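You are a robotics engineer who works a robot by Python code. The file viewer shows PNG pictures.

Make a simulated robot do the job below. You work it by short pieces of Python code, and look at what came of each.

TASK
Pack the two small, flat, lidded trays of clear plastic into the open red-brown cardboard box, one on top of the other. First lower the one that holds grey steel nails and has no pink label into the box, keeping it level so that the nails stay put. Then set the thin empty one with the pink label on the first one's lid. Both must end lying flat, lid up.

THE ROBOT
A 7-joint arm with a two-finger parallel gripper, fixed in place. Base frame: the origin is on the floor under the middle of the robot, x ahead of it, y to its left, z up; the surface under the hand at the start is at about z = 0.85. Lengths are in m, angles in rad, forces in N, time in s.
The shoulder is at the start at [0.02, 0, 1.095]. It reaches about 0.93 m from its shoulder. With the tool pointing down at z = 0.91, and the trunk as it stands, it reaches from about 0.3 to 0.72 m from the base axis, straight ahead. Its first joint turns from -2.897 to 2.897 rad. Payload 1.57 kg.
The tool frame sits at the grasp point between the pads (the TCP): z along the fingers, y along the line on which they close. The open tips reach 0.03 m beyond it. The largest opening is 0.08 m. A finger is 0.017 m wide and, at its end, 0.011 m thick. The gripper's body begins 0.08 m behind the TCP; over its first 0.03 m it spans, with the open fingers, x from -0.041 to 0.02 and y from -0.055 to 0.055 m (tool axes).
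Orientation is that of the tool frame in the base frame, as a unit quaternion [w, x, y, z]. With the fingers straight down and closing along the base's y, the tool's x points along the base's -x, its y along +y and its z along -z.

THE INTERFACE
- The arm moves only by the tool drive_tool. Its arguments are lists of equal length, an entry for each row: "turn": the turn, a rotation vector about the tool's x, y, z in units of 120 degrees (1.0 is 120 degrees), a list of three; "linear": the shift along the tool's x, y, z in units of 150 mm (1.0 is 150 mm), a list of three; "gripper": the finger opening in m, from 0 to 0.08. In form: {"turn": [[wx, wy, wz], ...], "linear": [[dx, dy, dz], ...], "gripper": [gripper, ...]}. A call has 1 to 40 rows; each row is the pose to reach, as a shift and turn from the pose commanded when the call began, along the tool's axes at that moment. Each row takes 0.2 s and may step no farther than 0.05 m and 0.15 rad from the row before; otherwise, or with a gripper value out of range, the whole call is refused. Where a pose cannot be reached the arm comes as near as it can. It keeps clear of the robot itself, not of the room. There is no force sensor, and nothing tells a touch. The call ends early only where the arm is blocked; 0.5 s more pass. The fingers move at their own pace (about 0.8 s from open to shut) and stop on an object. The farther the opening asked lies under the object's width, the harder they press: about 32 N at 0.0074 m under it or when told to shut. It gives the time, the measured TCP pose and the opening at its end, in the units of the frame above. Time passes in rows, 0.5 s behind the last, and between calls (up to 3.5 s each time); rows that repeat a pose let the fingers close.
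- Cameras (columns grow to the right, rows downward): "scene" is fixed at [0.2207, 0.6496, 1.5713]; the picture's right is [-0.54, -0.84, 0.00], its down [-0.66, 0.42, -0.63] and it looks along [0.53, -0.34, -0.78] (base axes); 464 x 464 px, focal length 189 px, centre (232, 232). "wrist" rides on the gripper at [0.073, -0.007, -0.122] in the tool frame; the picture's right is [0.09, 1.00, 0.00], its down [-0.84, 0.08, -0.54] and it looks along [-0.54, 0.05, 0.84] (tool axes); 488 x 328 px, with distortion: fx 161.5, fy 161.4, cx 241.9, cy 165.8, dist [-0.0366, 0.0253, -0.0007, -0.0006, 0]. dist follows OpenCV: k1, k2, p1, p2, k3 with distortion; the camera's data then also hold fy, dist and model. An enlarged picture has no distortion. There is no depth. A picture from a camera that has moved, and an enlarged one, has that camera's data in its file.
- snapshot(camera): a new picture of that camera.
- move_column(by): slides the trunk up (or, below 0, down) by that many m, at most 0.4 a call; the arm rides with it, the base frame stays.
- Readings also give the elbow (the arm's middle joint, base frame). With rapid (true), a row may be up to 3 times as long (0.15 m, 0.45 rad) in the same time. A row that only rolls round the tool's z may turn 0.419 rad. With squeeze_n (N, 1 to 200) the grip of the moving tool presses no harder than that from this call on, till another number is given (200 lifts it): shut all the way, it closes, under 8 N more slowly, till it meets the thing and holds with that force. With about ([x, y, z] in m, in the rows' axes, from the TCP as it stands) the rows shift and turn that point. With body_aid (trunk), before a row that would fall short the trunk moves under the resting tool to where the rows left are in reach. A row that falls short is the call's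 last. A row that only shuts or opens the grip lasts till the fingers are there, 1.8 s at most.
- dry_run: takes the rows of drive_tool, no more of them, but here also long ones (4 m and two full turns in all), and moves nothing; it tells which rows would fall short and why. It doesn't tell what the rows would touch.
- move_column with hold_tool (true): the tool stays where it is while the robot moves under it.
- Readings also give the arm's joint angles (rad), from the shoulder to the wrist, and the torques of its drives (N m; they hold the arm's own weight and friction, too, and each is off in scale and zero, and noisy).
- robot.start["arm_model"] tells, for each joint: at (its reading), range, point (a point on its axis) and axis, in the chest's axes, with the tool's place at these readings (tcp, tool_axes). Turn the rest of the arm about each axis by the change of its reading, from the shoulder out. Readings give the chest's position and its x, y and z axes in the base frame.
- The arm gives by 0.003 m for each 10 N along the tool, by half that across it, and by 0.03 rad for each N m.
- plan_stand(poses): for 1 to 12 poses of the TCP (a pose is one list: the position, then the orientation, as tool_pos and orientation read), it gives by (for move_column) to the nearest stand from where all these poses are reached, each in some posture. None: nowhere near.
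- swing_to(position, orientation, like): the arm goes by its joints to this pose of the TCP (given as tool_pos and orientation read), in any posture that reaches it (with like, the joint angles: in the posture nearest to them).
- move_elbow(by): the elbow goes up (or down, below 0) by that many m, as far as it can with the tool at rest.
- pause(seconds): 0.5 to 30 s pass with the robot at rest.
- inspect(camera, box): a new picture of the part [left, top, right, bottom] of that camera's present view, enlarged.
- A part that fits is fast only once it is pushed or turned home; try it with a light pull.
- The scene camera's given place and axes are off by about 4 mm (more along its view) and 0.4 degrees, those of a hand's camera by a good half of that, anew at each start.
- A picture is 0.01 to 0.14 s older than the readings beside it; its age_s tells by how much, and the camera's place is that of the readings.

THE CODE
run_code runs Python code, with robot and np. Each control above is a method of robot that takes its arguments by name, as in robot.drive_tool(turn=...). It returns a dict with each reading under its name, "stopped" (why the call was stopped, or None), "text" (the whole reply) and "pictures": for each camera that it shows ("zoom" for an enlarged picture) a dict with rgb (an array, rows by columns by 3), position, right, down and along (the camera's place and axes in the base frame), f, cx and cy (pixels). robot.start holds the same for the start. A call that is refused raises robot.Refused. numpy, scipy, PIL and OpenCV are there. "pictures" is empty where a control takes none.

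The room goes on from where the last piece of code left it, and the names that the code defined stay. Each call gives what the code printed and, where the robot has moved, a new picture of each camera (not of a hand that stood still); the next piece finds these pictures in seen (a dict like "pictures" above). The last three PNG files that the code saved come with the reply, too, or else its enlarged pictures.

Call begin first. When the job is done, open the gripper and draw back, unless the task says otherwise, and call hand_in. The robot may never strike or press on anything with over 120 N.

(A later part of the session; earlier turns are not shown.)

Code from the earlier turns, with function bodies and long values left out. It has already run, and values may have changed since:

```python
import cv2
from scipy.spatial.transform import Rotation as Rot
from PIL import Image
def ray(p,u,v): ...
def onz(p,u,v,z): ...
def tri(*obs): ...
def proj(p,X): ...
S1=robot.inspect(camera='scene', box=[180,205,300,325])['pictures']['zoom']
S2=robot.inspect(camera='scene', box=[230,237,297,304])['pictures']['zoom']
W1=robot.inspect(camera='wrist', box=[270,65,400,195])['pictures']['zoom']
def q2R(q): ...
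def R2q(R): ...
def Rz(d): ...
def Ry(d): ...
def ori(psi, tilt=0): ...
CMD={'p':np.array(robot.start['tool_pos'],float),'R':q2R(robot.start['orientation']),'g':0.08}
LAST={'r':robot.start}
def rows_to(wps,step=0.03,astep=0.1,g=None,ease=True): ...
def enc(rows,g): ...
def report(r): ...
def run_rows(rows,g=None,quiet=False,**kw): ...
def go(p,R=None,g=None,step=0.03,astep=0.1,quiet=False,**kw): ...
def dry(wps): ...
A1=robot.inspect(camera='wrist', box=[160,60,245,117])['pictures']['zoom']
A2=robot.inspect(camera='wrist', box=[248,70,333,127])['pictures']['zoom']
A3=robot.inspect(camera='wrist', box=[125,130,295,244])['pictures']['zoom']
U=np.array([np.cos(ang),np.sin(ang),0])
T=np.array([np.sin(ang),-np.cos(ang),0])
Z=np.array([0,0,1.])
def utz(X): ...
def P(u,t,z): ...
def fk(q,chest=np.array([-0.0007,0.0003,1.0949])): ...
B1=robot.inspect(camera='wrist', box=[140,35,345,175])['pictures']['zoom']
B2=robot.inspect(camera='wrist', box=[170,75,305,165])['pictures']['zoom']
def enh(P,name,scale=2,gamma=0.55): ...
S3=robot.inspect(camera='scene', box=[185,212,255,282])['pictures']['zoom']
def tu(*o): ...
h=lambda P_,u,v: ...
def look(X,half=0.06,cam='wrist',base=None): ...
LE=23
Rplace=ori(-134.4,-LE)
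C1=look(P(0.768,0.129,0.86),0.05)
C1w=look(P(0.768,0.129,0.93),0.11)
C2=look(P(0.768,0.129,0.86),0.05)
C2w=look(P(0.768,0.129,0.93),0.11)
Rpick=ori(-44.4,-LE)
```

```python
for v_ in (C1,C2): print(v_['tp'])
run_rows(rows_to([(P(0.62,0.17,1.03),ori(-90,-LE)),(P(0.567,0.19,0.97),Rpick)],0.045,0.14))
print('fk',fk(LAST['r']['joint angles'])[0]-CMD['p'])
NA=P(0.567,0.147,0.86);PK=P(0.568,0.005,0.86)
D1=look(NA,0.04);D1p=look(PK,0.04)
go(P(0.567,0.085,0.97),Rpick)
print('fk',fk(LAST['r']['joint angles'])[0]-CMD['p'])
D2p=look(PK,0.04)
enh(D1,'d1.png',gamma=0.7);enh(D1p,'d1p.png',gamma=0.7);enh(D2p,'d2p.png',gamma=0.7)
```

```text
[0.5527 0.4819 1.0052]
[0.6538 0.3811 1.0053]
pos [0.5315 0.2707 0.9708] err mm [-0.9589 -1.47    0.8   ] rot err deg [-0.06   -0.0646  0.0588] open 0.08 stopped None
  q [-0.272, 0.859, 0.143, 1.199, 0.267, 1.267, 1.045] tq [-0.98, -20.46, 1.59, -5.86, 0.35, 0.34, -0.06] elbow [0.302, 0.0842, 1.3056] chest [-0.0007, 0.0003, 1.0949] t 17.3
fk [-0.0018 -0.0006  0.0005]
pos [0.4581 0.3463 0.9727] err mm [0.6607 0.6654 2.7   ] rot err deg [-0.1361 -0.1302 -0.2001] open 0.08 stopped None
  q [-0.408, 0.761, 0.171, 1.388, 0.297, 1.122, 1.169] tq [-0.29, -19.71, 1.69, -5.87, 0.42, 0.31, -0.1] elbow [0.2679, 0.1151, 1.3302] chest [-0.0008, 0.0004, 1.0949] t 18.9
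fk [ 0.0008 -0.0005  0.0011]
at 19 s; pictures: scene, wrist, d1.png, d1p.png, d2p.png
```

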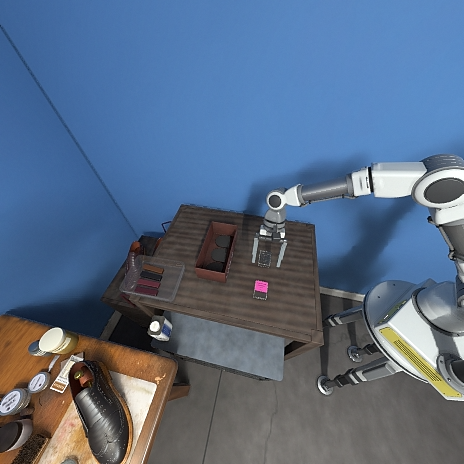

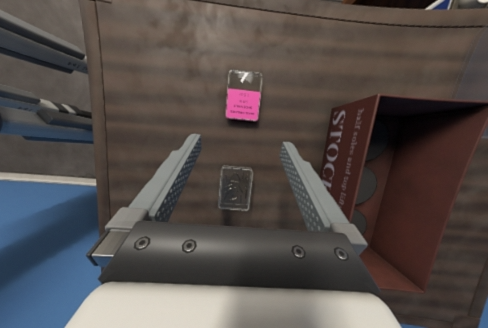

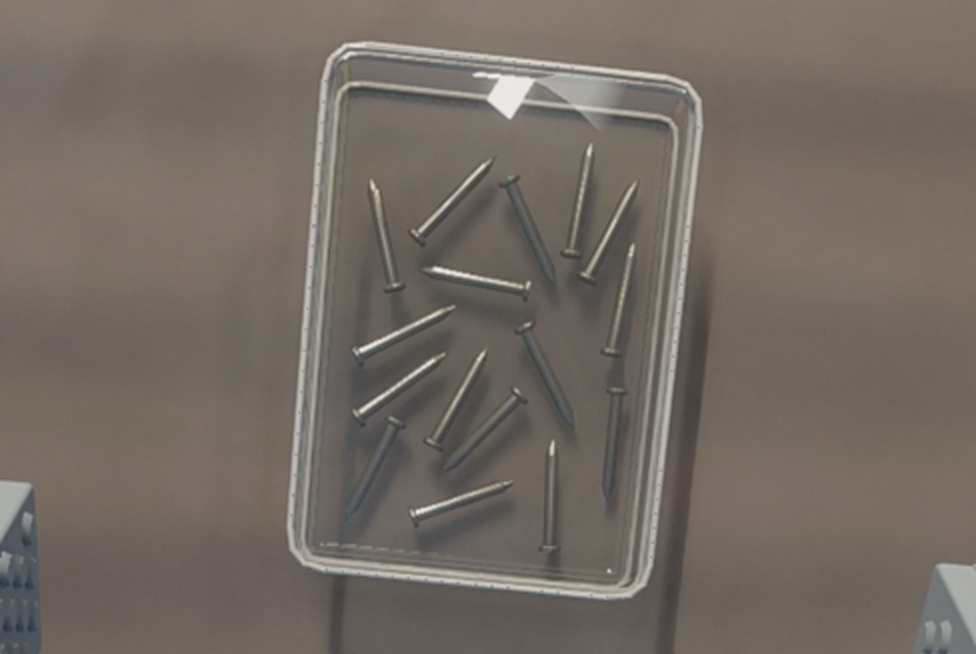

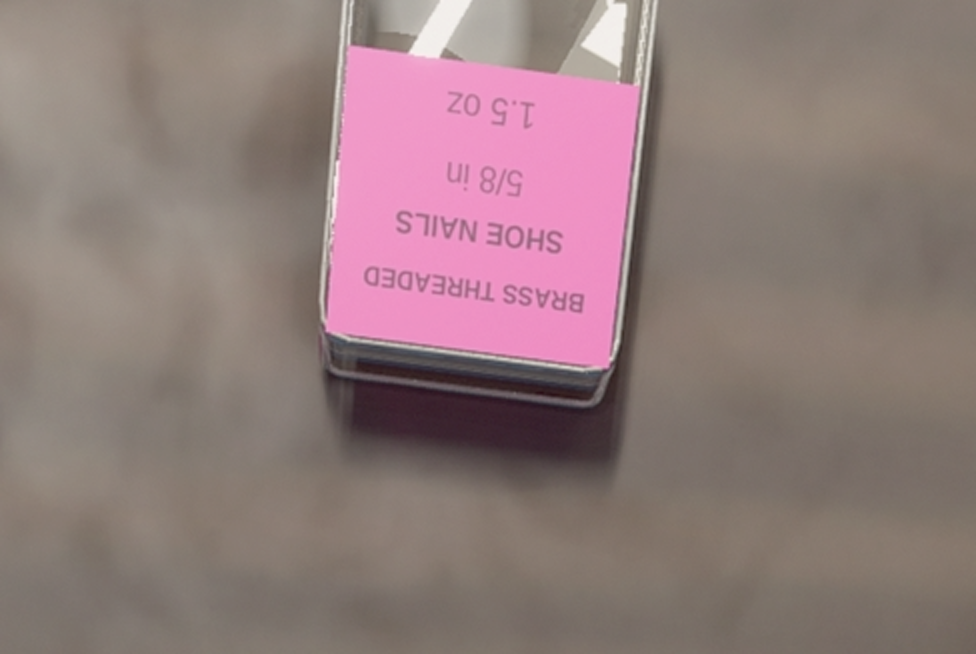

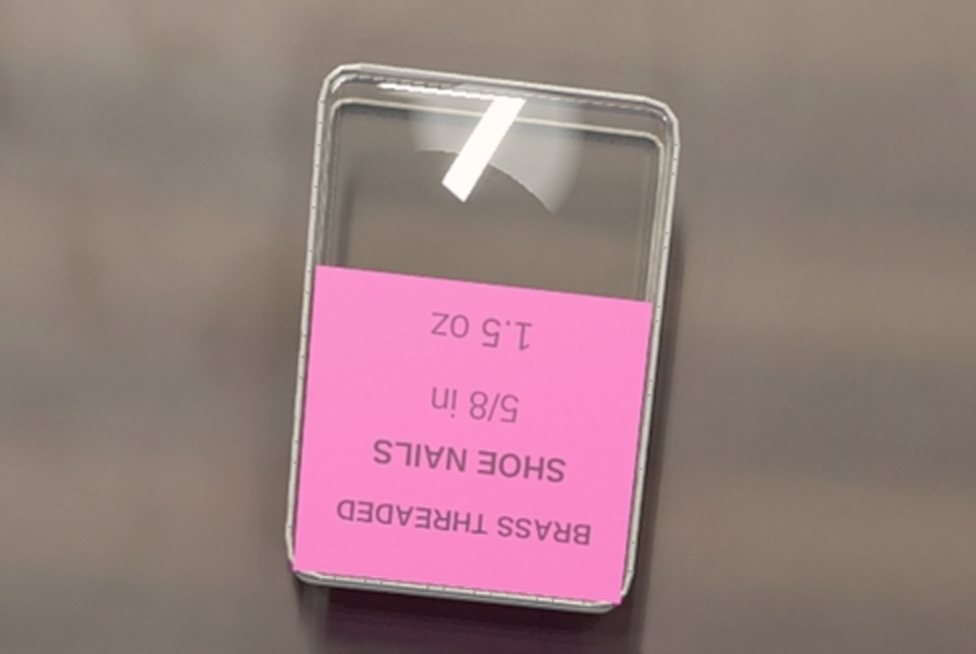

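```python
D2=look(NA,0.04);D2b=look(P(0.75,0.127,0.90),0.13)
go(P(0.567,0.03,0.94),Rpick)
print('fk',fk(LAST['r']['joint angles'])[0]-CMD['p'])
D3p=look(PK,0.04)
enh(D2,'d2.png',gamma=0.7);enh(D2b,'d2b.png',gamma=0.6);enh(D3p,'d3p.png',gamma=0.7)
```

```text
pos [0.42   0.3846 0.939 ] err mm [ 1.8567  0.4839 -1.    ] rot err deg [-0.1361 -0.1302 -0.2001] open 0.08 stopped None
  q [-0.49, 0.777, 0.187, 1.468, 0.314, 0.997, 1.222] tq [-1.04, -18.85, 1.87, -5.52, 0.43, 0.31, -0.01] elbow [0.2596, 0.1362, 1.3324] chest [-0.0007, 0.0003, 1.0949] t 20.1
fk [-0.0001  0.001  -0.0007]
at 20 s; pictures: scene, wrist, d2.png, d2b.png, d3p.png
```

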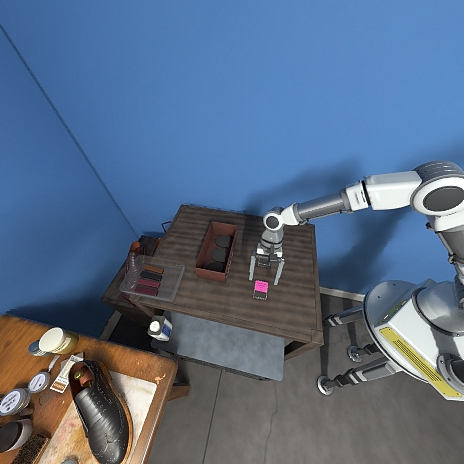

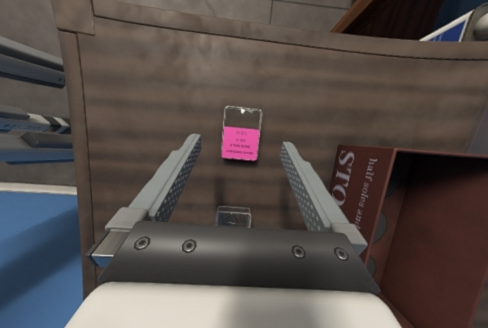

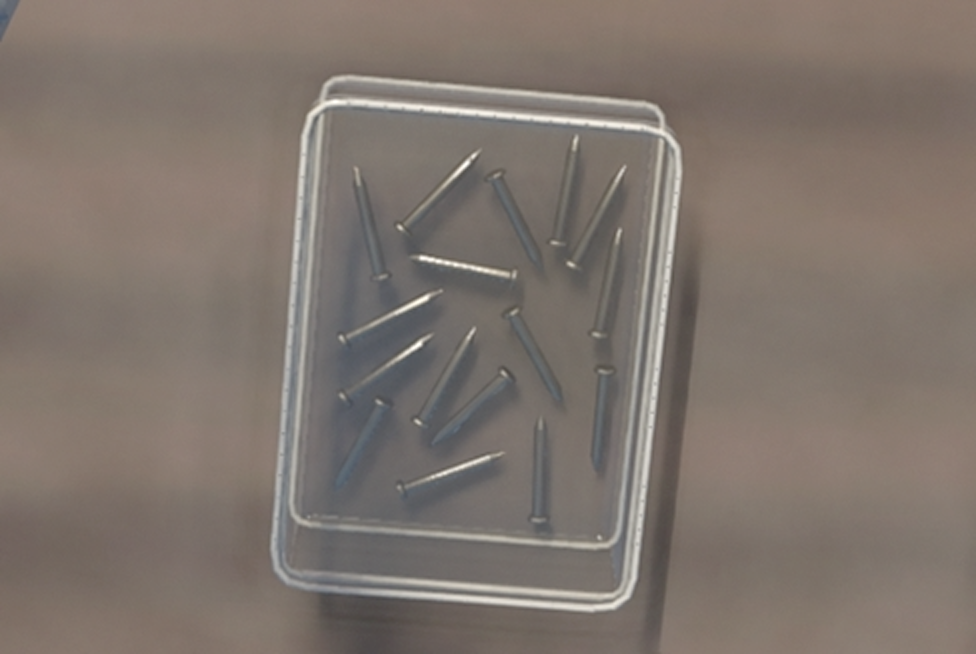

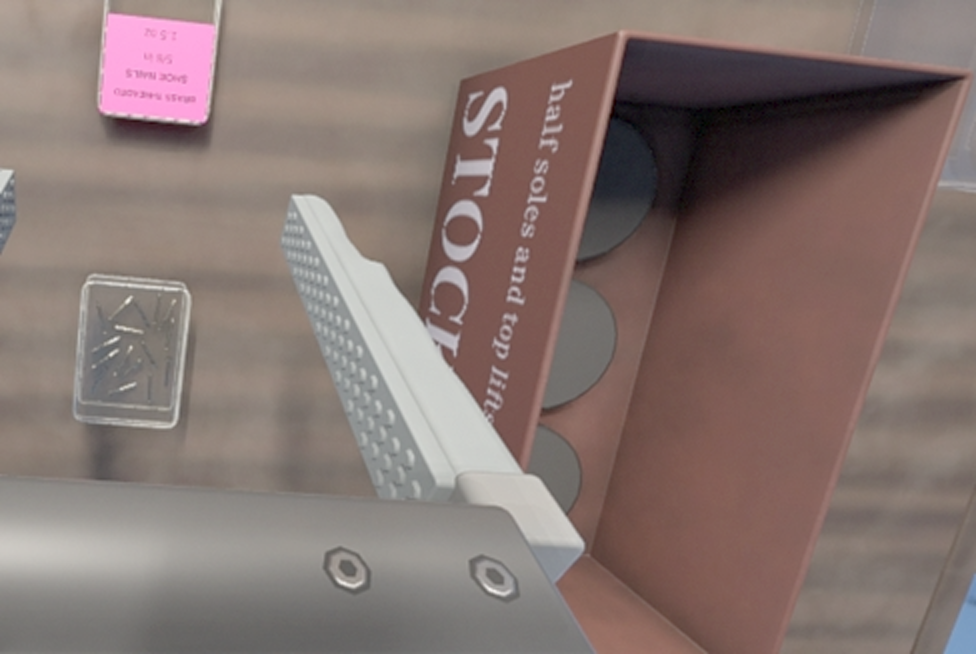

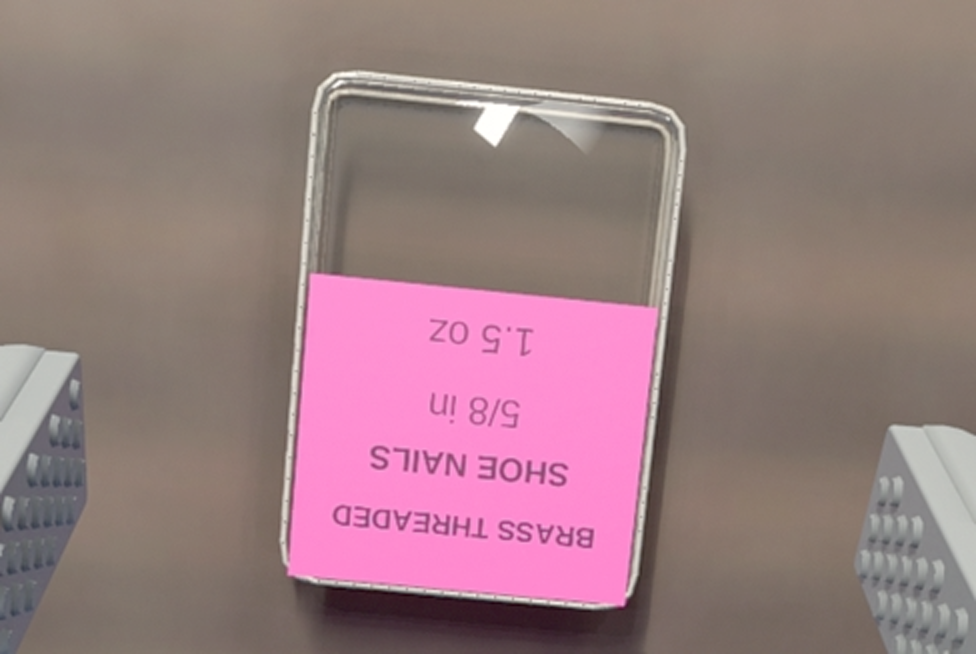

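```python
from scipy.optimize import least_squares
V=dict(W1=(W1,'w0'),A1=(A1,'a'),A2=(A2,'a'),A3=(A3,'a'),B1=(B1,'b'),B2=(B2,'b'),C1=(C1,'c1'),C1w=(C1w,'c1'),C2=(C2,'c2'),C2w=(C2w,'c2'),
 D1=(D1,'d1'),D1p=(D1p,'d1'),D2=(D2,'d2'),D2p=(D2p,'d2'),D2b=(D2b,'d2'),D3p=(D3p,'d3'),S1=(S1,'s'),S2=(S2,'s'),S3=(S3,'s'))
ONE={'W1','A1','A2','A3','S1','S2'}
OBS={
'L1':dict(D1p=(350,46),D2p=(317,266),D3p=(310,274),A2=(289,88),S2=(252,383),W1=(275,63)),
'L2':dict(D1p=(638,86),D2p=(652,303),D3p=(657,308),A2=(243,257),S2=(171,368),W1=(291,102)),
'L3':dict(D1p=(327,331),D2p=(293,570),D3p=(288,575),A2=(145,69)),
'L4':dict(D1p=(608,368),D2p=(620,604),D3p=(625,606),A2=(111,241)),
'n1':dict(D1=(394,288),D2=(380,277),A1=(273,112)),
'n2':dict(D1=(418,236),D2=(402,228),A1=(300,127)),
'n3':dict(D1=(527,290),D2=(514,276),A1=(280,187)),
'n4':dict(D1=(548,547),D2=(539,521),A1=(157,195)),
'n5':dict(D1=(611,352),D2=(598,335),A1=(254,229)),
'n6':dict(D1=(414,517),D2=(402,489),A1=(164,122)),
'n7':dict(D1=(570,254),D2=(557,243),A1=(298,210)),
'rFL':dict(B1=(122,25),S3=(128,737),C1w=(152,155),C2w=(141,159),D2b=(972,73),W1=(396,289)),
'rFR':dict(B1=(913,281),S3=(358,126),C1w=(825,232),C2w=(815,238)),
'rNL':dict(B1=(54,464),S3=(532,817),A3=(437,185),C1w=(134,502),C2w=(164,499),D2b=(619,31),W1=(367,219)),
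'rNR':dict(C1w=(746,552),C2w=(776,551),A3=(28,149),S1=(222,80)),
'fFR':dict(B1=(778,332),S3=(380,279),C1w=(658,284),C2w=(764,298),D2b=(590,555)),
'bNL':dict(S1=(178,301),W1=(313,185),A3=(418,107),D2b=(461,79)),
'hL':dict(C1=(271,544),C2=(272,533),B2=(352,423),S3=(528,665)),
'hR':dict(C1=(667,560),C2=(674,549),B2=(610,473),S3=(565,489)),
'hlR':dict(C1=(224,530),C2=(221,519),B2=(325,405),S3=(515,684)),
'hrL':dict(C1=(708,595),C2=(722,585),B2=(634,501)),
}
def corr(p,mount,pose=np.zeros(6)):
    C=np.array([p['right'],p['down'],p['along']],float).T
    u_,_,vt=np.linalg.svd(C);C=u_@vt
    pos=np.array(p['position'])+C@mount[:3]+pose[:3]
    C=Rot.from_rotvec(pose[3:]).as_matrix()@C@Rot.from_rotvec(mount[3:]).as_matrix()
    o=dict(p);o.update(position=pos,right=C[:,0],down=C[:,1],along=C[:,2]);return o
def BA():
    global MOUNT,SMOUNT,POSE,PTS,CV
    groups=sorted({g for _,g in V.values()}-{'s'});names=list(OBS)
    px=lambda v,uv:np.array(uv,float) if v in ONE else np.array(uv)/2-0.25
    X0=[tri(*[(V[v][0],*px(v,uv)) for v,uv in OBS[n].items()])[0] for n in names]
    x0=np.r_[np.zeros(12+6*len(groups)),np.ravel(X0)]
    def unpack(x):
        pose={g:x[12+6*i:18+6*i] for i,g in enumerate(groups)}
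        cv={v:(corr(p,x[6:12]) if g=='s' else corr(p,x[:6],pose[g])) for v,(p,g) in V.items()}
        return pose,cv,x[12+6*len(groups):].reshape(-1,3)
    def f(x):
        pose,cv,X=unpack(x);r=[]
        for n,Xn in zip(names,X):
            for v,uv in OBS[n].items(): r+=list((proj(cv[v],Xn)-px(v,uv))/(1.0 if v in ONE else 0.8))
        r+=list(x[:3]/0.002)+list(x[3:6]/np.radians(0.25))+list(x[6:9]/[0.004,0.004,0.006])+list(x[9:12]/np.radians(0.4))
        for g in groups: r+=list(pose[g][:3]/0.0009)+list(pose[g][3:]/np.radians(0.13))
        return np.array(r)
    s=least_squares(f,x0,loss='soft_l1',f_scale=2,x_scale=0.001)
    POSE,CV,X=unpack(s.x);MOUNT=s.x[:6];SMOUNT=s.x[6:12];PTS=dict(zip(names,X))
    cov=np.linalg.inv(s.jac.T@s.jac);sd=np.sqrt(np.diag(cov))
    print('rms',np.sqrt(np.mean(s.fun**2)),'mount',MOUNT[:3]*1000,np.degrees(MOUNT[3:]),'sd',sd[:3]*1000,'scene',SMOUNT[:3]*1000,np.degrees(SMOUNT[3:]))
    for i,n in enumerate(names): print(n,utz(PTS[n]),'sdz',round(sd[12+6*len(groups)+3*i+2]*1000,1))
    for g in groups: print(g,POSE[g][:3]*1000,np.degrees(POSE[g][3:]))
BA()
```

```text
rms 0.44635001427098353 mount [ 0.5292  0.7055 -0.4462] [ 0.0575 -0.0021 -0.2238] sd [0.7434 0.9155 1.6492] scene [-0.7315 -3.9946 -3.7765] [-0.0288  0.104   0.0597]
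L1 [ 0.545  -0.0014  0.8658] sdz 2.2
L2 [ 0.5908 -0.0013  0.8654] sdz 2.2
L3 [0.5446 0.0384 0.8655] sdz 2.2
L4 [0.5906 0.0388 0.8654] sdz 2.2
n1 [0.553  0.1407 0.8561] sdz 2.4
n2 [0.5557 0.1334 0.8562] sdz 2.4
n3 [0.5716 0.1391 0.8561] sdz 2.4
n4 [0.5778 0.1743 0.8573] sdz 2.6
n5 [0.584  0.1465 0.8568] sdz 2.4
n6 [0.5584 0.1716 0.8554] sdz 2.5
n7 [0.5772 0.1338 0.8566] sdz 2.4
rFL [0.8269 0.0092 0.9377] sdz 2.0
rFR [0.8249 0.2468 0.9385] sdz 2.5
rNL [0.7084 0.0081 0.9377] sdz 2.0
rNR [0.7069 0.2467 0.9376] sdz 2.2
fFR [0.8229 0.2446 0.857 ] sdz 2.7
bNL [0.7068 0.0083 0.8557] sdz 2.6
hL [0.7323 0.0955 0.8642] sdz 2.3
hR [0.7354 0.1636 0.8652] sdz 2.4
hlR [0.7342 0.0873 0.8652] sdz 2.3
hrL [0.73   0.172  0.8642] sdz 2.5
a [ 0.1627 -0.402  -1.3727] [-0.052   0.0037 -0.02  ]
b [-0.8244 -0.0787  0.6603] [0.0086 0.0481 0.0495]
c1 [0.18   0.0495 0.2138] [-0.0118 -0.0186  0.0174]
c2 [-0.3918 -0.1502 -0.3137] [-0.0165  0.0143  0.0695]
d1 [-0.0627 -0.222   0.6756] [-0.0071  0.037  -0.0423]
d2 [ 0.5537  0.818  -0.128 ] [-0.0197 -0.0379  0.0331]
d3 [ 0.5983  0.2406 -0.3179] [ 0.0185 -0.0441 -0.0314]
w0 [-0.3452 -0.1753  0.2014] [ 0.0328  0.0459 -0.0236]
at 20 s; pictures: none, as the robot has not moved
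```

```python
def tip(v,u_,v_,y):
    p=corr(V[v][0],MOUNT);o,d=ray(*h(p,u_,v_));R=V[v][0]['tR'];o=R.T@(o-V[v][0]['tp']);d=R.T@d
    return o+d*(y-o[1])/d[1], o+d*(0.03-o[2])/d[2]
for a in [(80,353,-0.04),(87,497,-0.04),(890,426,0.04),(856,570,0.04)]: print(tip('D3p',*a))
def rect(p,c,z,half=0.045,res=0.0002,gamma=0.7):
    n=int(2*half/res);a=(np.arange(n)+0.5)*res-half
    uu,tt=np.meshgrid(a,a)
    X=(c[0]+uu)[...,None]*U+(c[1]+tt)[...,None]*T+z*Z
    d=X-p['position'];zz=d@p['along']
    mx=(p['cx']+p['f']*(d@p['right'])/zz).astype(np.float32);my=(p['cy']+p['f']*(d@p['down'])/zz).astype(np.float32)
    im=cv2.remap(p['rgb'],mx,my,cv2.INTER_CUBIC)
    im=(255*(im/255.)**gamma).astype(np.uint8).copy()
    for k in range(-4,5):
        x=int(round((k*0.01+half)/res))
        cv2.line(im,(x,0),(x,8 if k else 20),(0,255,0),1);cv2.line(im,(0,x),(8 if k else 20,x),(0,255,0),1)
    return im
ims=[np.hstack([rect(CV[v],(0.567,0.147),z) for v in ('D1','D2','A1')]) for z in (0.871,0.853)]
Image.fromarray(np.vstack(ims)).save('r1.png')
```

```text
(array([ 0.0153, -0.04  ,  0.0149]), array([ 0.0089, -0.0435,  0.03  ]))
(array([ 0.0003, -0.04  ,  0.0154]), array([-0.0075, -0.0434,  0.03  ]))
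(array([0.0096, 0.04  , 0.0292]), array([0.0093, 0.0402, 0.03  ]))
(array([-0.007 ,  0.04  ,  0.0282]), array([-0.008 ,  0.0406,  0.03  ]))
at 20 s; pictures: r1.png
```

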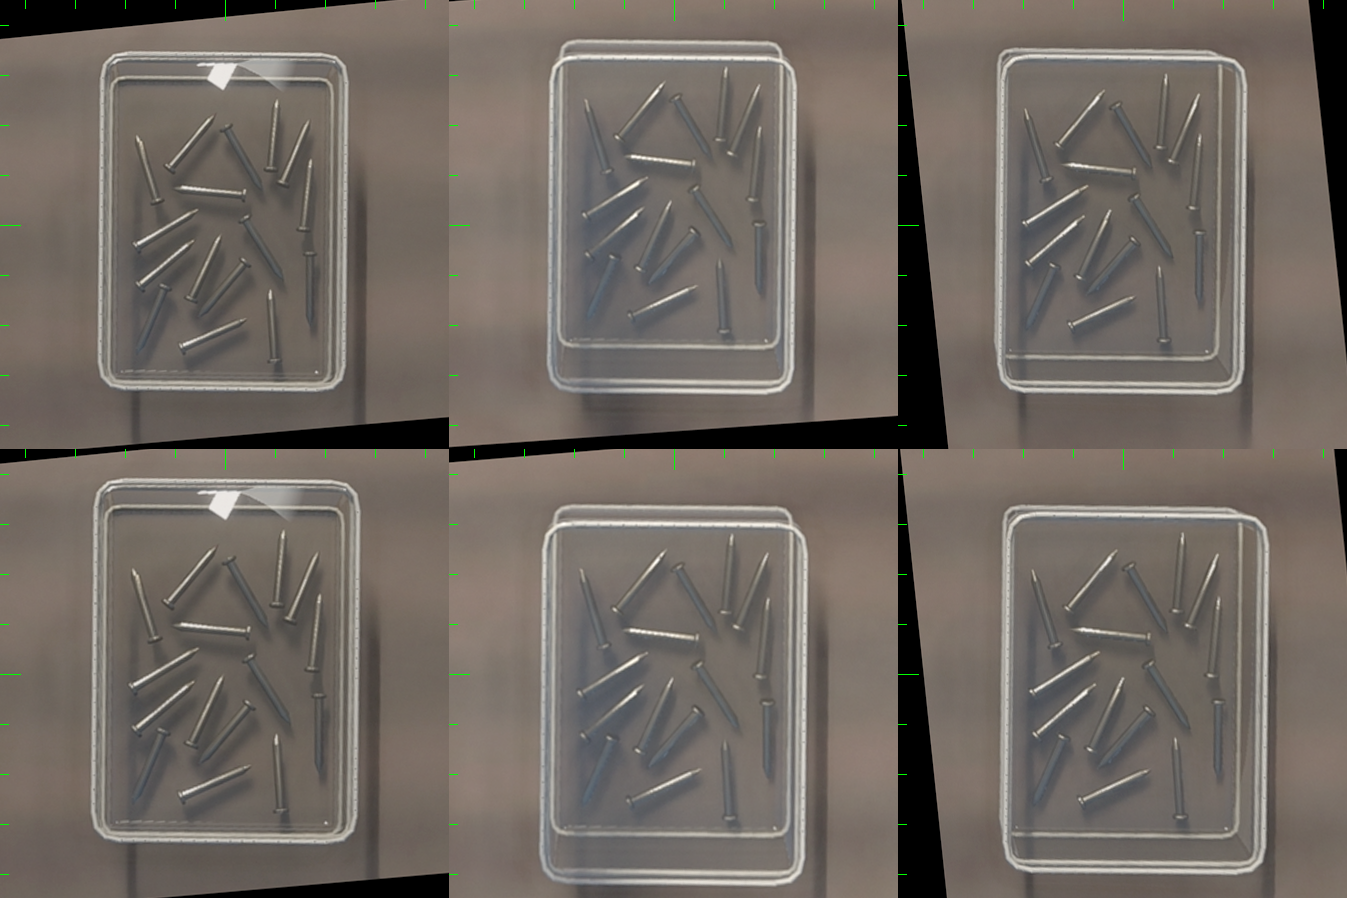

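```python
Rpick=ori(-44.9,-LE)
def tcp_for_tip(tipP,R): return np.array(tipP)-0.03*R[:,2]
ZT=0.853
G1=tcp_for_tip(P(0.5666,0.1436,ZT+0.0073),Rpick);print(utz(G1))
go(G1+Z*0.06,Rpick)
def hold(g,n=3,**kw): return run_rows([(CMD['p'],CMD['R'])]*n,g,**kw)
def zoomw(box):
    z=robot.inspect(camera='wrist',box=box)['pictures']['zoom']
    z['tp']=np.array(LAST['r']['tool_pos']);z['tR']=q2R(LAST['r']['orientation']);return z
F80=zoomw([180,105,305,189])
hold(0.03,5);F30=zoomw([180,105,305,189])
hold(0.074,5);F74=zoomw([180,105,305,189])
enh(F80,'f80.png',gamma=0.7);enh(F30,'f30.png',gamma=0.7);enh(F74,'f74.png',gamma=0.7)
```

```text
[0.5665 0.1553 0.8879]
pos [0.5068 0.2949 0.9485] err mm [-0.5306 -1.1744  0.5849] rot err deg [-0.1273  0.0128  0.0582] open 0.08 stopped None
  q [-0.316, 0.848, 0.147, 1.293, 0.286, 1.171, 1.072] tq [-1.4, -20.99, 1.61, -5.0, 0.41, 0.13, 0.0] elbow [0.2969, 0.0931, 1.3092] chest [-0.0007, 0.0003, 1.0949] t 21.9
pos [0.507  0.2946 0.9485] err mm [-0.3306 -1.4744  0.5849] rot err deg [-0.1273  0.0128  0.0582] open 0.0302 stopped None
  q [-0.314, 0.848, 0.147, 1.293, 0.286, 1.171, 1.072] tq [-0.71, -20.69, 1.81, -5.57, 0.45, 0.27, -0.07] elbow [0.2969, 0.0931, 1.3092] chest [-0.0007, 0.0003, 1.0949] t 23.5
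pos [0.507  0.2947 0.9486] err mm [-0.3306 -1.3744  0.6849] rot err deg [-0.1273  0.0128  0.0582] open 0.0741 stopped None
  q [-0.314, 0.848, 0.147, 1.293, 0.286, 1.171, 1.072] tq [-0.86, -20.62, 1.7, -5.44, 0.47, 0.25, -0.09] elbow [0.2969, 0.0931, 1.3092] chest [-0.0007, 0.0003, 1.0949] t 25.1
at 25 s; pictures: scene, wrist, f80.png, f30.png, f74.png
```

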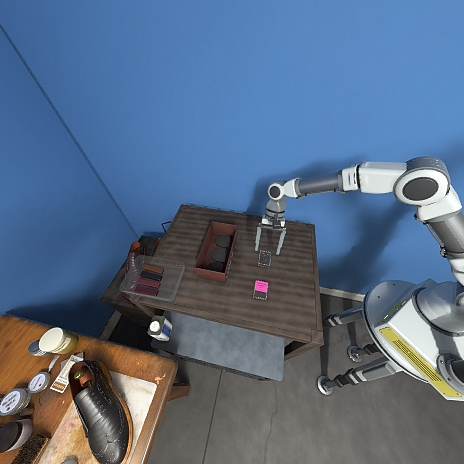

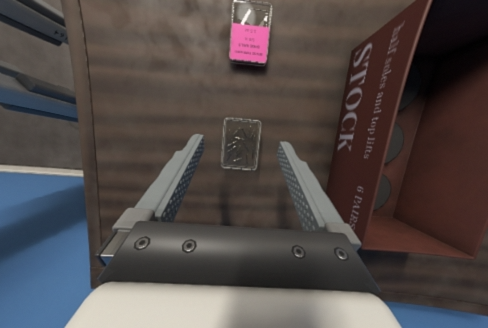

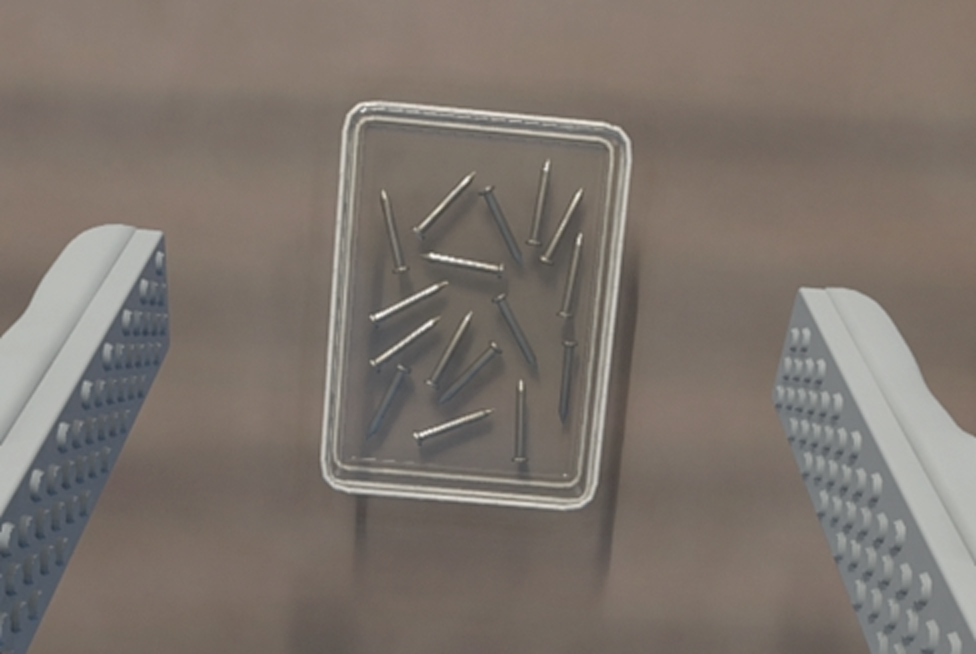

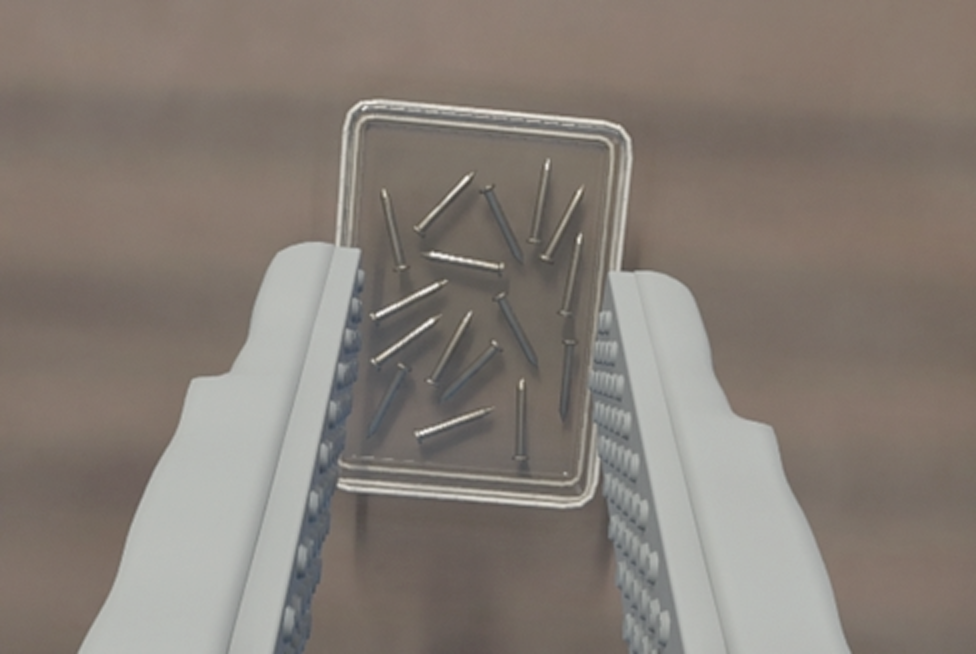

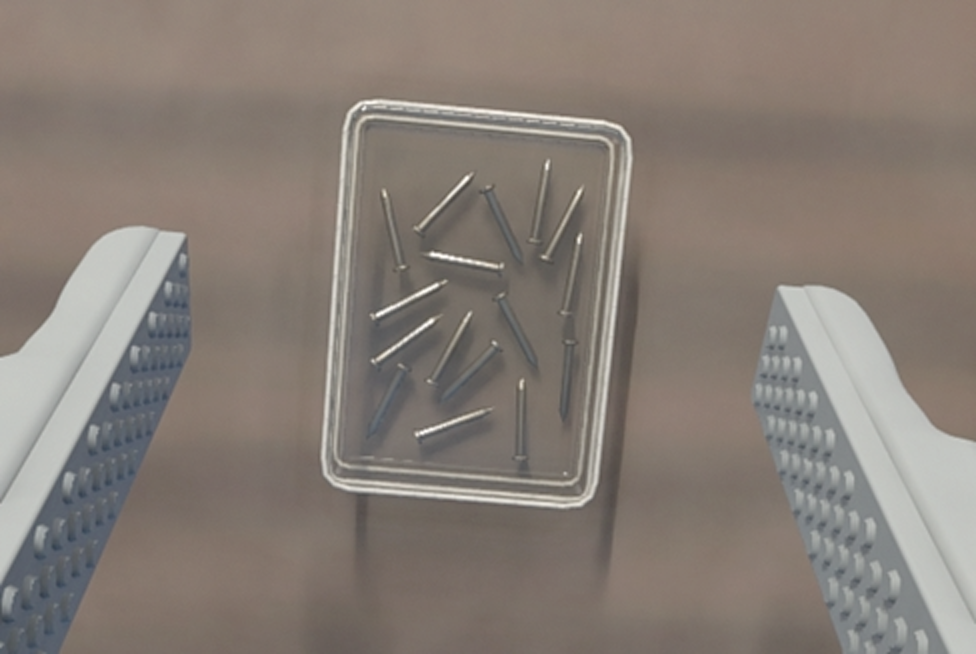

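```python
V.update(F80=(F80,'f'),F30=(F30,'f'),F74=(F74,'f'))
for v,a,b in [('F80',(163,231),(801,288)),('F74',(186,233),(780,286)),('F30',(361,249),(611,271))]:
    l=tip(v,*a,-0.04)[1];r_=tip(v,*b,0.04)[1];print(v,l,r_,r_[1]-l[1],(r_[1]+l[1])/2)
for n,uv in dict(n1=(400,270),n2=(419,231),n3=(501,269),n4=(520,459),n5=(565,315),n6=(418,437),n7=(534,242)).items(): OBS[n]['F80']=uv
BA()
go(G1+Z*0.02,Rpick,step=0.02)
E1=zoomw([165,95,320,199]);enh(E1,'e1.png',gamma=0.7)
Sx=robot.inspect(camera='scene',box=[235,222,305,292])['pictures']['zoom'];enh(Sx,'sx.png',gamma=0.7)
```

```text
F80 [ 0.0083 -0.0407  0.03  ] [0.0081 0.0433 0.03  ] 0.08397922865967493 0.0012883515631943246
F74 [ 0.0084 -0.0378  0.03  ] [0.0082 0.0404 0.03  ] 0.0781805365881238 0.001278026121492585
F30 [ 0.0083 -0.0151  0.03  ] [0.0083 0.0178 0.03  ] 0.03290269895637665 0.0013574821205648213
rms 0.43659127313691115 mount [ 0.4677  0.8822 -0.5341] [ 0.0538  0.0006 -0.2229] sd [0.73   0.8928 1.6433] scene [-0.6751 -4.062  -3.2619] [-0.0283  0.1065  0.0592]
L1 [ 0.545  -0.0014  0.8662] sdz 2.1
L2 [ 0.5908 -0.0012  0.8659] sdz 2.1
L3 [0.5446 0.0384 0.8659] sdz 2.1
L4 [0.5906 0.0389 0.8659] sdz 2.1
n1 [0.553  0.1406 0.8565] sdz 2.4
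n2 [0.5558 0.1333 0.8566] sdz 2.3
n3 [0.5717 0.139  0.8565] sdz 2.4
n4 [0.5779 0.1741 0.8577] sdz 2.5
n5 [0.584  0.1464 0.8572] sdz 2.4
n6 [0.5585 0.1715 0.8558] sdz 2.5
n7 [0.5772 0.1337 0.857 ] sdz 2.3
rFL [0.8267 0.0092 0.9381] sdz 2.0
rFR [0.8247 0.2466 0.9388] sdz 2.5
rNL [0.7083 0.0082 0.938 ] sdz 2.0
rNR [0.7068 0.2465 0.9379] sdz 2.2
fFR [0.8227 0.2444 0.8574] sdz 2.7
bNL [0.7067 0.0083 0.8561] sdz 2.5
hL [0.7322 0.0954 0.8646] sdz 2.3
hR [0.7353 0.1635 0.8657] sdz 2.4
hlR [0.7341 0.0873 0.8656] sdz 2.3
hrL [0.7298 0.1719 0.8646] sdz 2.4
a [ 0.1157 -0.3803 -1.4574] [-0.0485  0.0072 -0.0196]
b [-0.8193 -0.0436  0.6474] [0.0125 0.0482 0.0495]
c1 [0.2165 0.0353 0.2058] [-0.0122 -0.0213  0.0174]
c2 [-0.4306 -0.0935 -0.3063] [-0.0104  0.0175  0.0695]
d1 [-0.1799 -0.0031  0.6342] [ 0.0116  0.0465 -0.0409]
d2 [ 0.5025  0.9742 -0.1267] [-0.0085 -0.0341  0.0338]
d3 [ 0.5851  0.3613 -0.2951] [ 0.0277 -0.0432 -0.031 ]
f [ 0.2229 -0.6183  0.073 ] [-0.0503 -0.0196 -0.0003]
w0 [-0.3567 -0.1254  0.1987] [ 0.0385  0.0503 -0.022 ]
pos [0.5066 0.2952 0.9075] err mm [-0.7306 -0.8744 -0.4151] rot err deg [-0.0359 -0.0003 -0.1096] open 0.0741 stopped None
  q [-0.316, 0.908, 0.147, 1.309, 0.288, 1.1, 1.047] tq [-1.05, -21.55, 1.75, -5.04, 0.43, 0.16, -0.06] elbow [0.309, 0.0986, 1.291] chest [-0.0006, 0.0003, 1.0949] t 26.3
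at 26 s; pictures: scene, wrist, e1.png, sx.png
```

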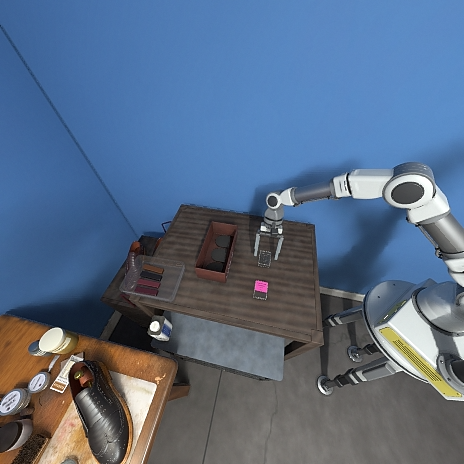

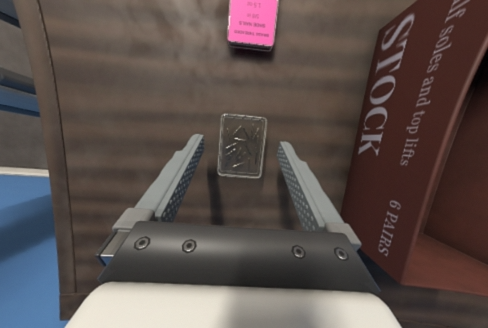

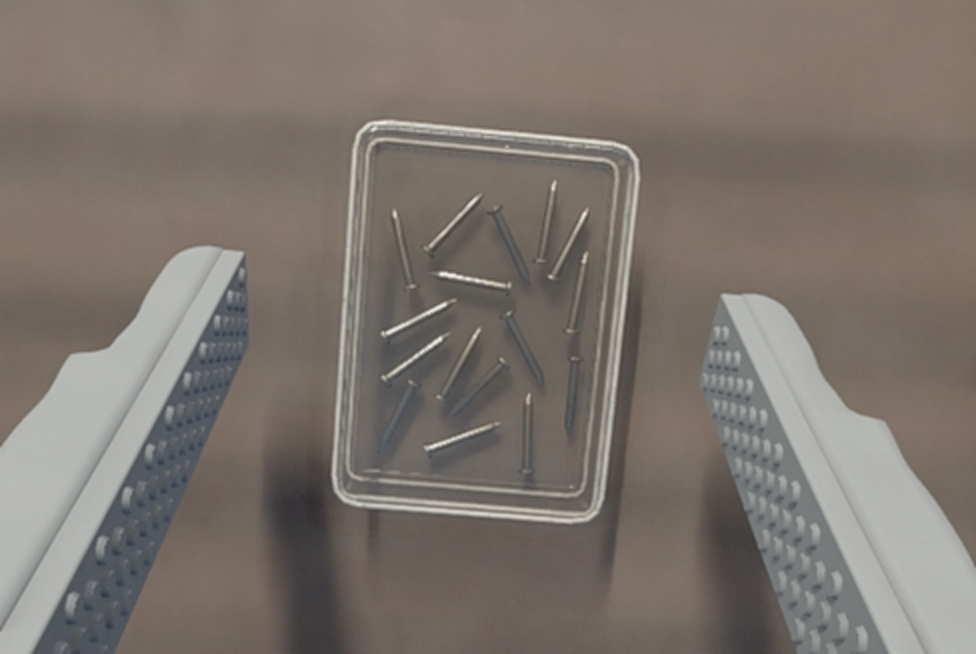

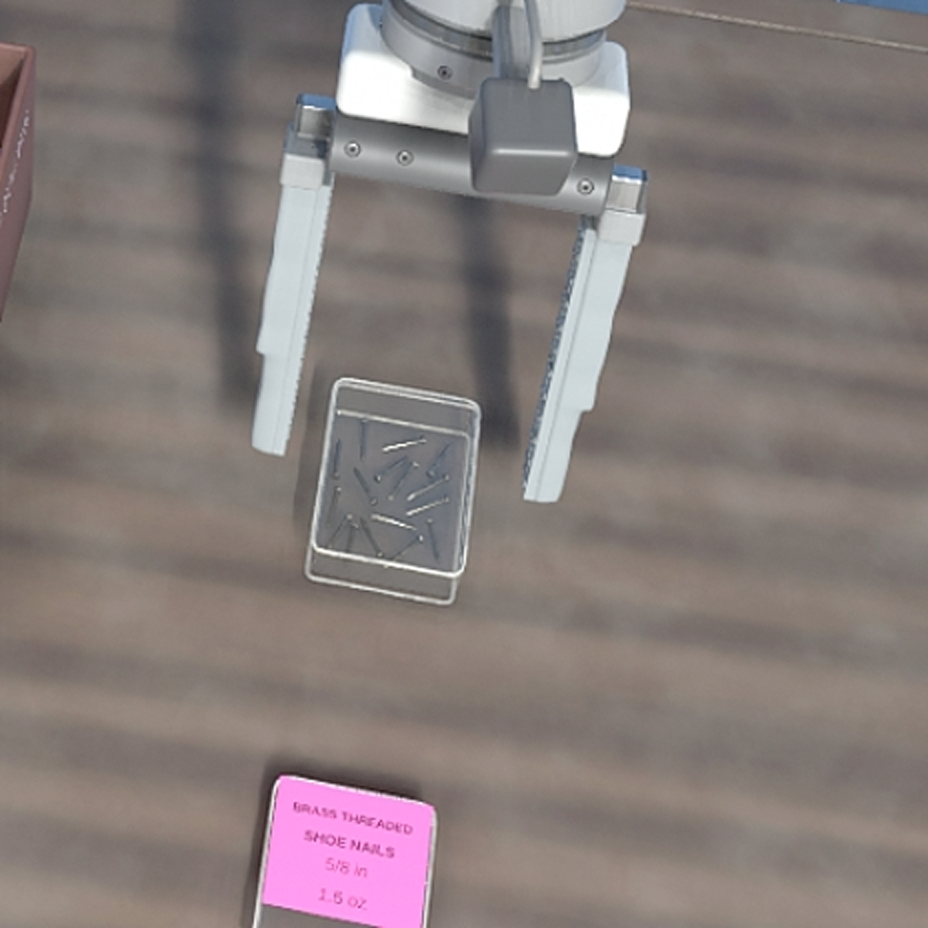

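```python
G1=G1+0.001*U
go(G1,Rpick,step=0.01)
hold(0.058,3)
E2=zoomw([165,95,320,199]);enh(E2,'e2.png',gamma=0.7)
Sx=robot.inspect(camera='scene',box=[235,222,305,292])['pictures']['zoom'];enh(Sx,'sx.png',gamma=0.7)
```

```text
pos [0.5062 0.2964 0.8878] err mm [-1.8303 -0.3889 -0.1151] rot err deg [-0.1483  0.0215 -0.0456] open 0.0741 stopped None
  q [-0.318, 0.941, 0.147, 1.311, 0.29, 1.066, 1.035] tq [-0.36, -21.5, 1.84, -4.87, 0.48, 0.16, -0.05] elbow [0.3126, 0.1027, 1.2799] chest [-0.0007, 0.0003, 1.0949] t 27.3
pos [0.5066 0.2963 0.888 ] err mm [-1.4303 -0.4889  0.0849] rot err deg [-0.1483  0.0215 -0.0456] open 0.0584 stopped None
  q [-0.316, 0.941, 0.147, 1.309, 0.29, 1.066, 1.035] tq [-0.83, -21.24, 1.87, -5.15, 0.42, 0.33, -0.06] elbow [0.3126, 0.1027, 1.2799] chest [-0.0007, 0.0003, 1.0949] t 28.3
at 28 s; pictures: scene, wrist, e2.png, sx.png
```

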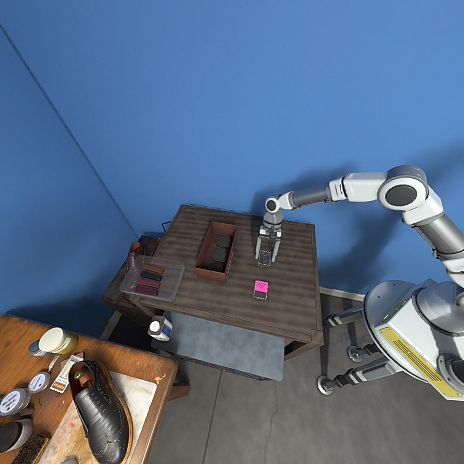

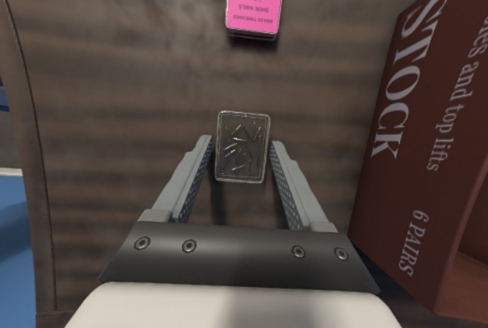

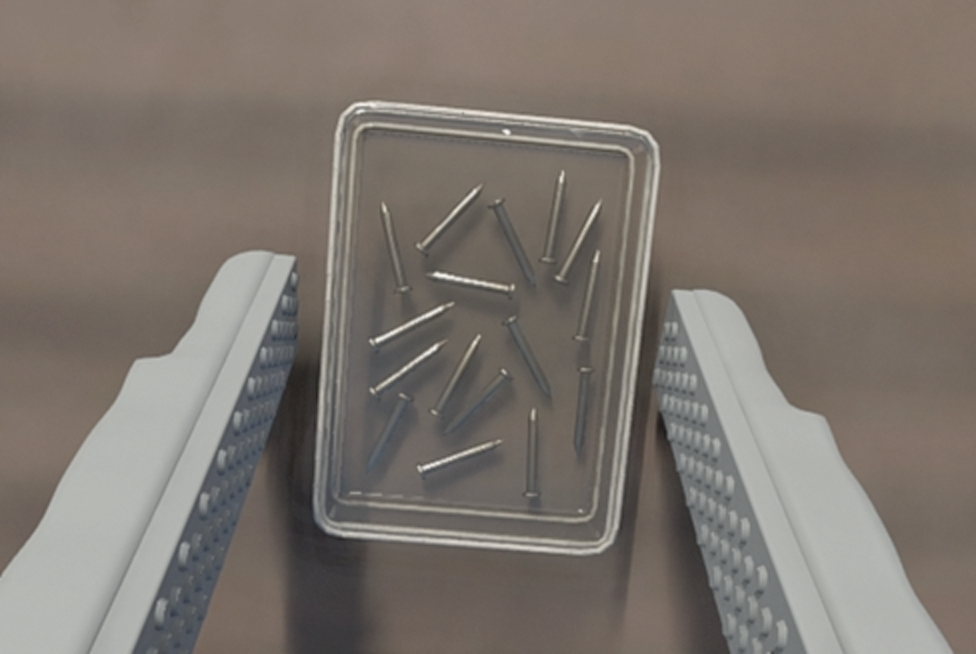

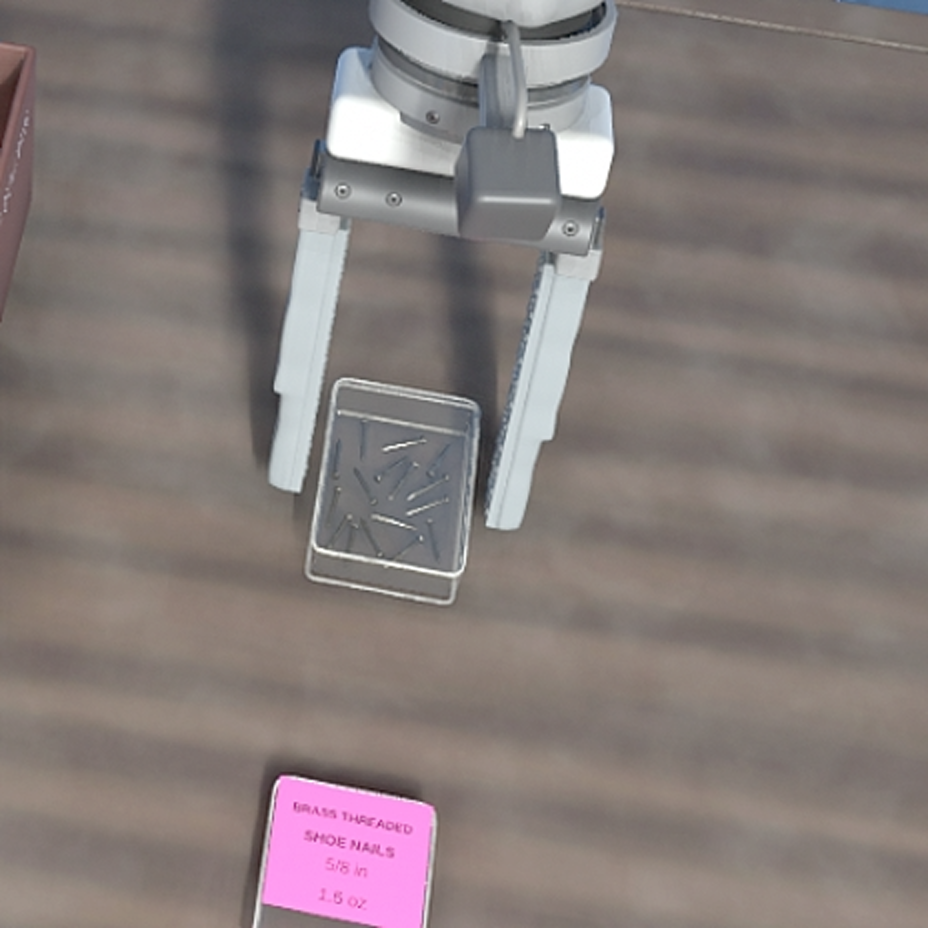

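```python
hold(0.0,5,squeeze_n=6)
hold(0.0,3,squeeze_n=12)
E3=zoomw([165,95,320,199]);enh(E3,'e3.png',gamma=0.7)
go(G1+Z*0.015,Rpick,step=0.005)
E4=zoomw([165,95,320,199]);enh(E4,'e4.png',gamma=0.7)
Sx=robot.inspect(camera='scene',box=[235,222,305,292])['pictures']['zoom'];enh(Sx,'sx.png',gamma=0.7)
```

```text
pos [0.5066 0.2963 0.888 ] err mm [-1.4303 -0.4889  0.0849] rot err deg [-0.1483  0.0215 -0.0456] open 0.0483 stopped None
  q [-0.316, 0.941, 0.147, 1.309, 0.29, 1.066, 1.035] tq [-0.8, -21.21, 1.85, -5.39, 0.42, 0.28, -0.08] elbow [0.3126, 0.1027, 1.2799] chest [-0.0007, 0.0003, 1.0949] t 30.3
pos [0.5066 0.2963 0.888 ] err mm [-1.4303 -0.4889  0.0849] rot err deg [-0.1483  0.0215 -0.0456] open 0.0483 stopped None
  q [-0.316, 0.941, 0.147, 1.309, 0.29, 1.066, 1.035] tq [-0.71, -21.2, 1.69, -5.37, 0.43, 0.25, -0.04] elbow [0.3126, 0.1027, 1.2799] chest [-0.0007, 0.0003, 1.0949] t 31.4
pos [0.5058 0.2966 0.9031] err mm [-2.2303 -0.1889  0.1849] rot err deg [-0.0968  0.1464 -0.0798] open 0.0492 stopped None
  q [-0.318, 0.916, 0.145, 1.306, 0.29, 1.093, 1.044] tq [-0.7, -21.32, 1.8, -5.07, 0.45, 0.17, -0.08] elbow [0.3085, 0.0996, 1.2833] chest [-0.0008, 0.0003, 1.0949] t 32.8
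at 33 s; pictures: scene, wrist, e3.png, e4.png, sx.png
```

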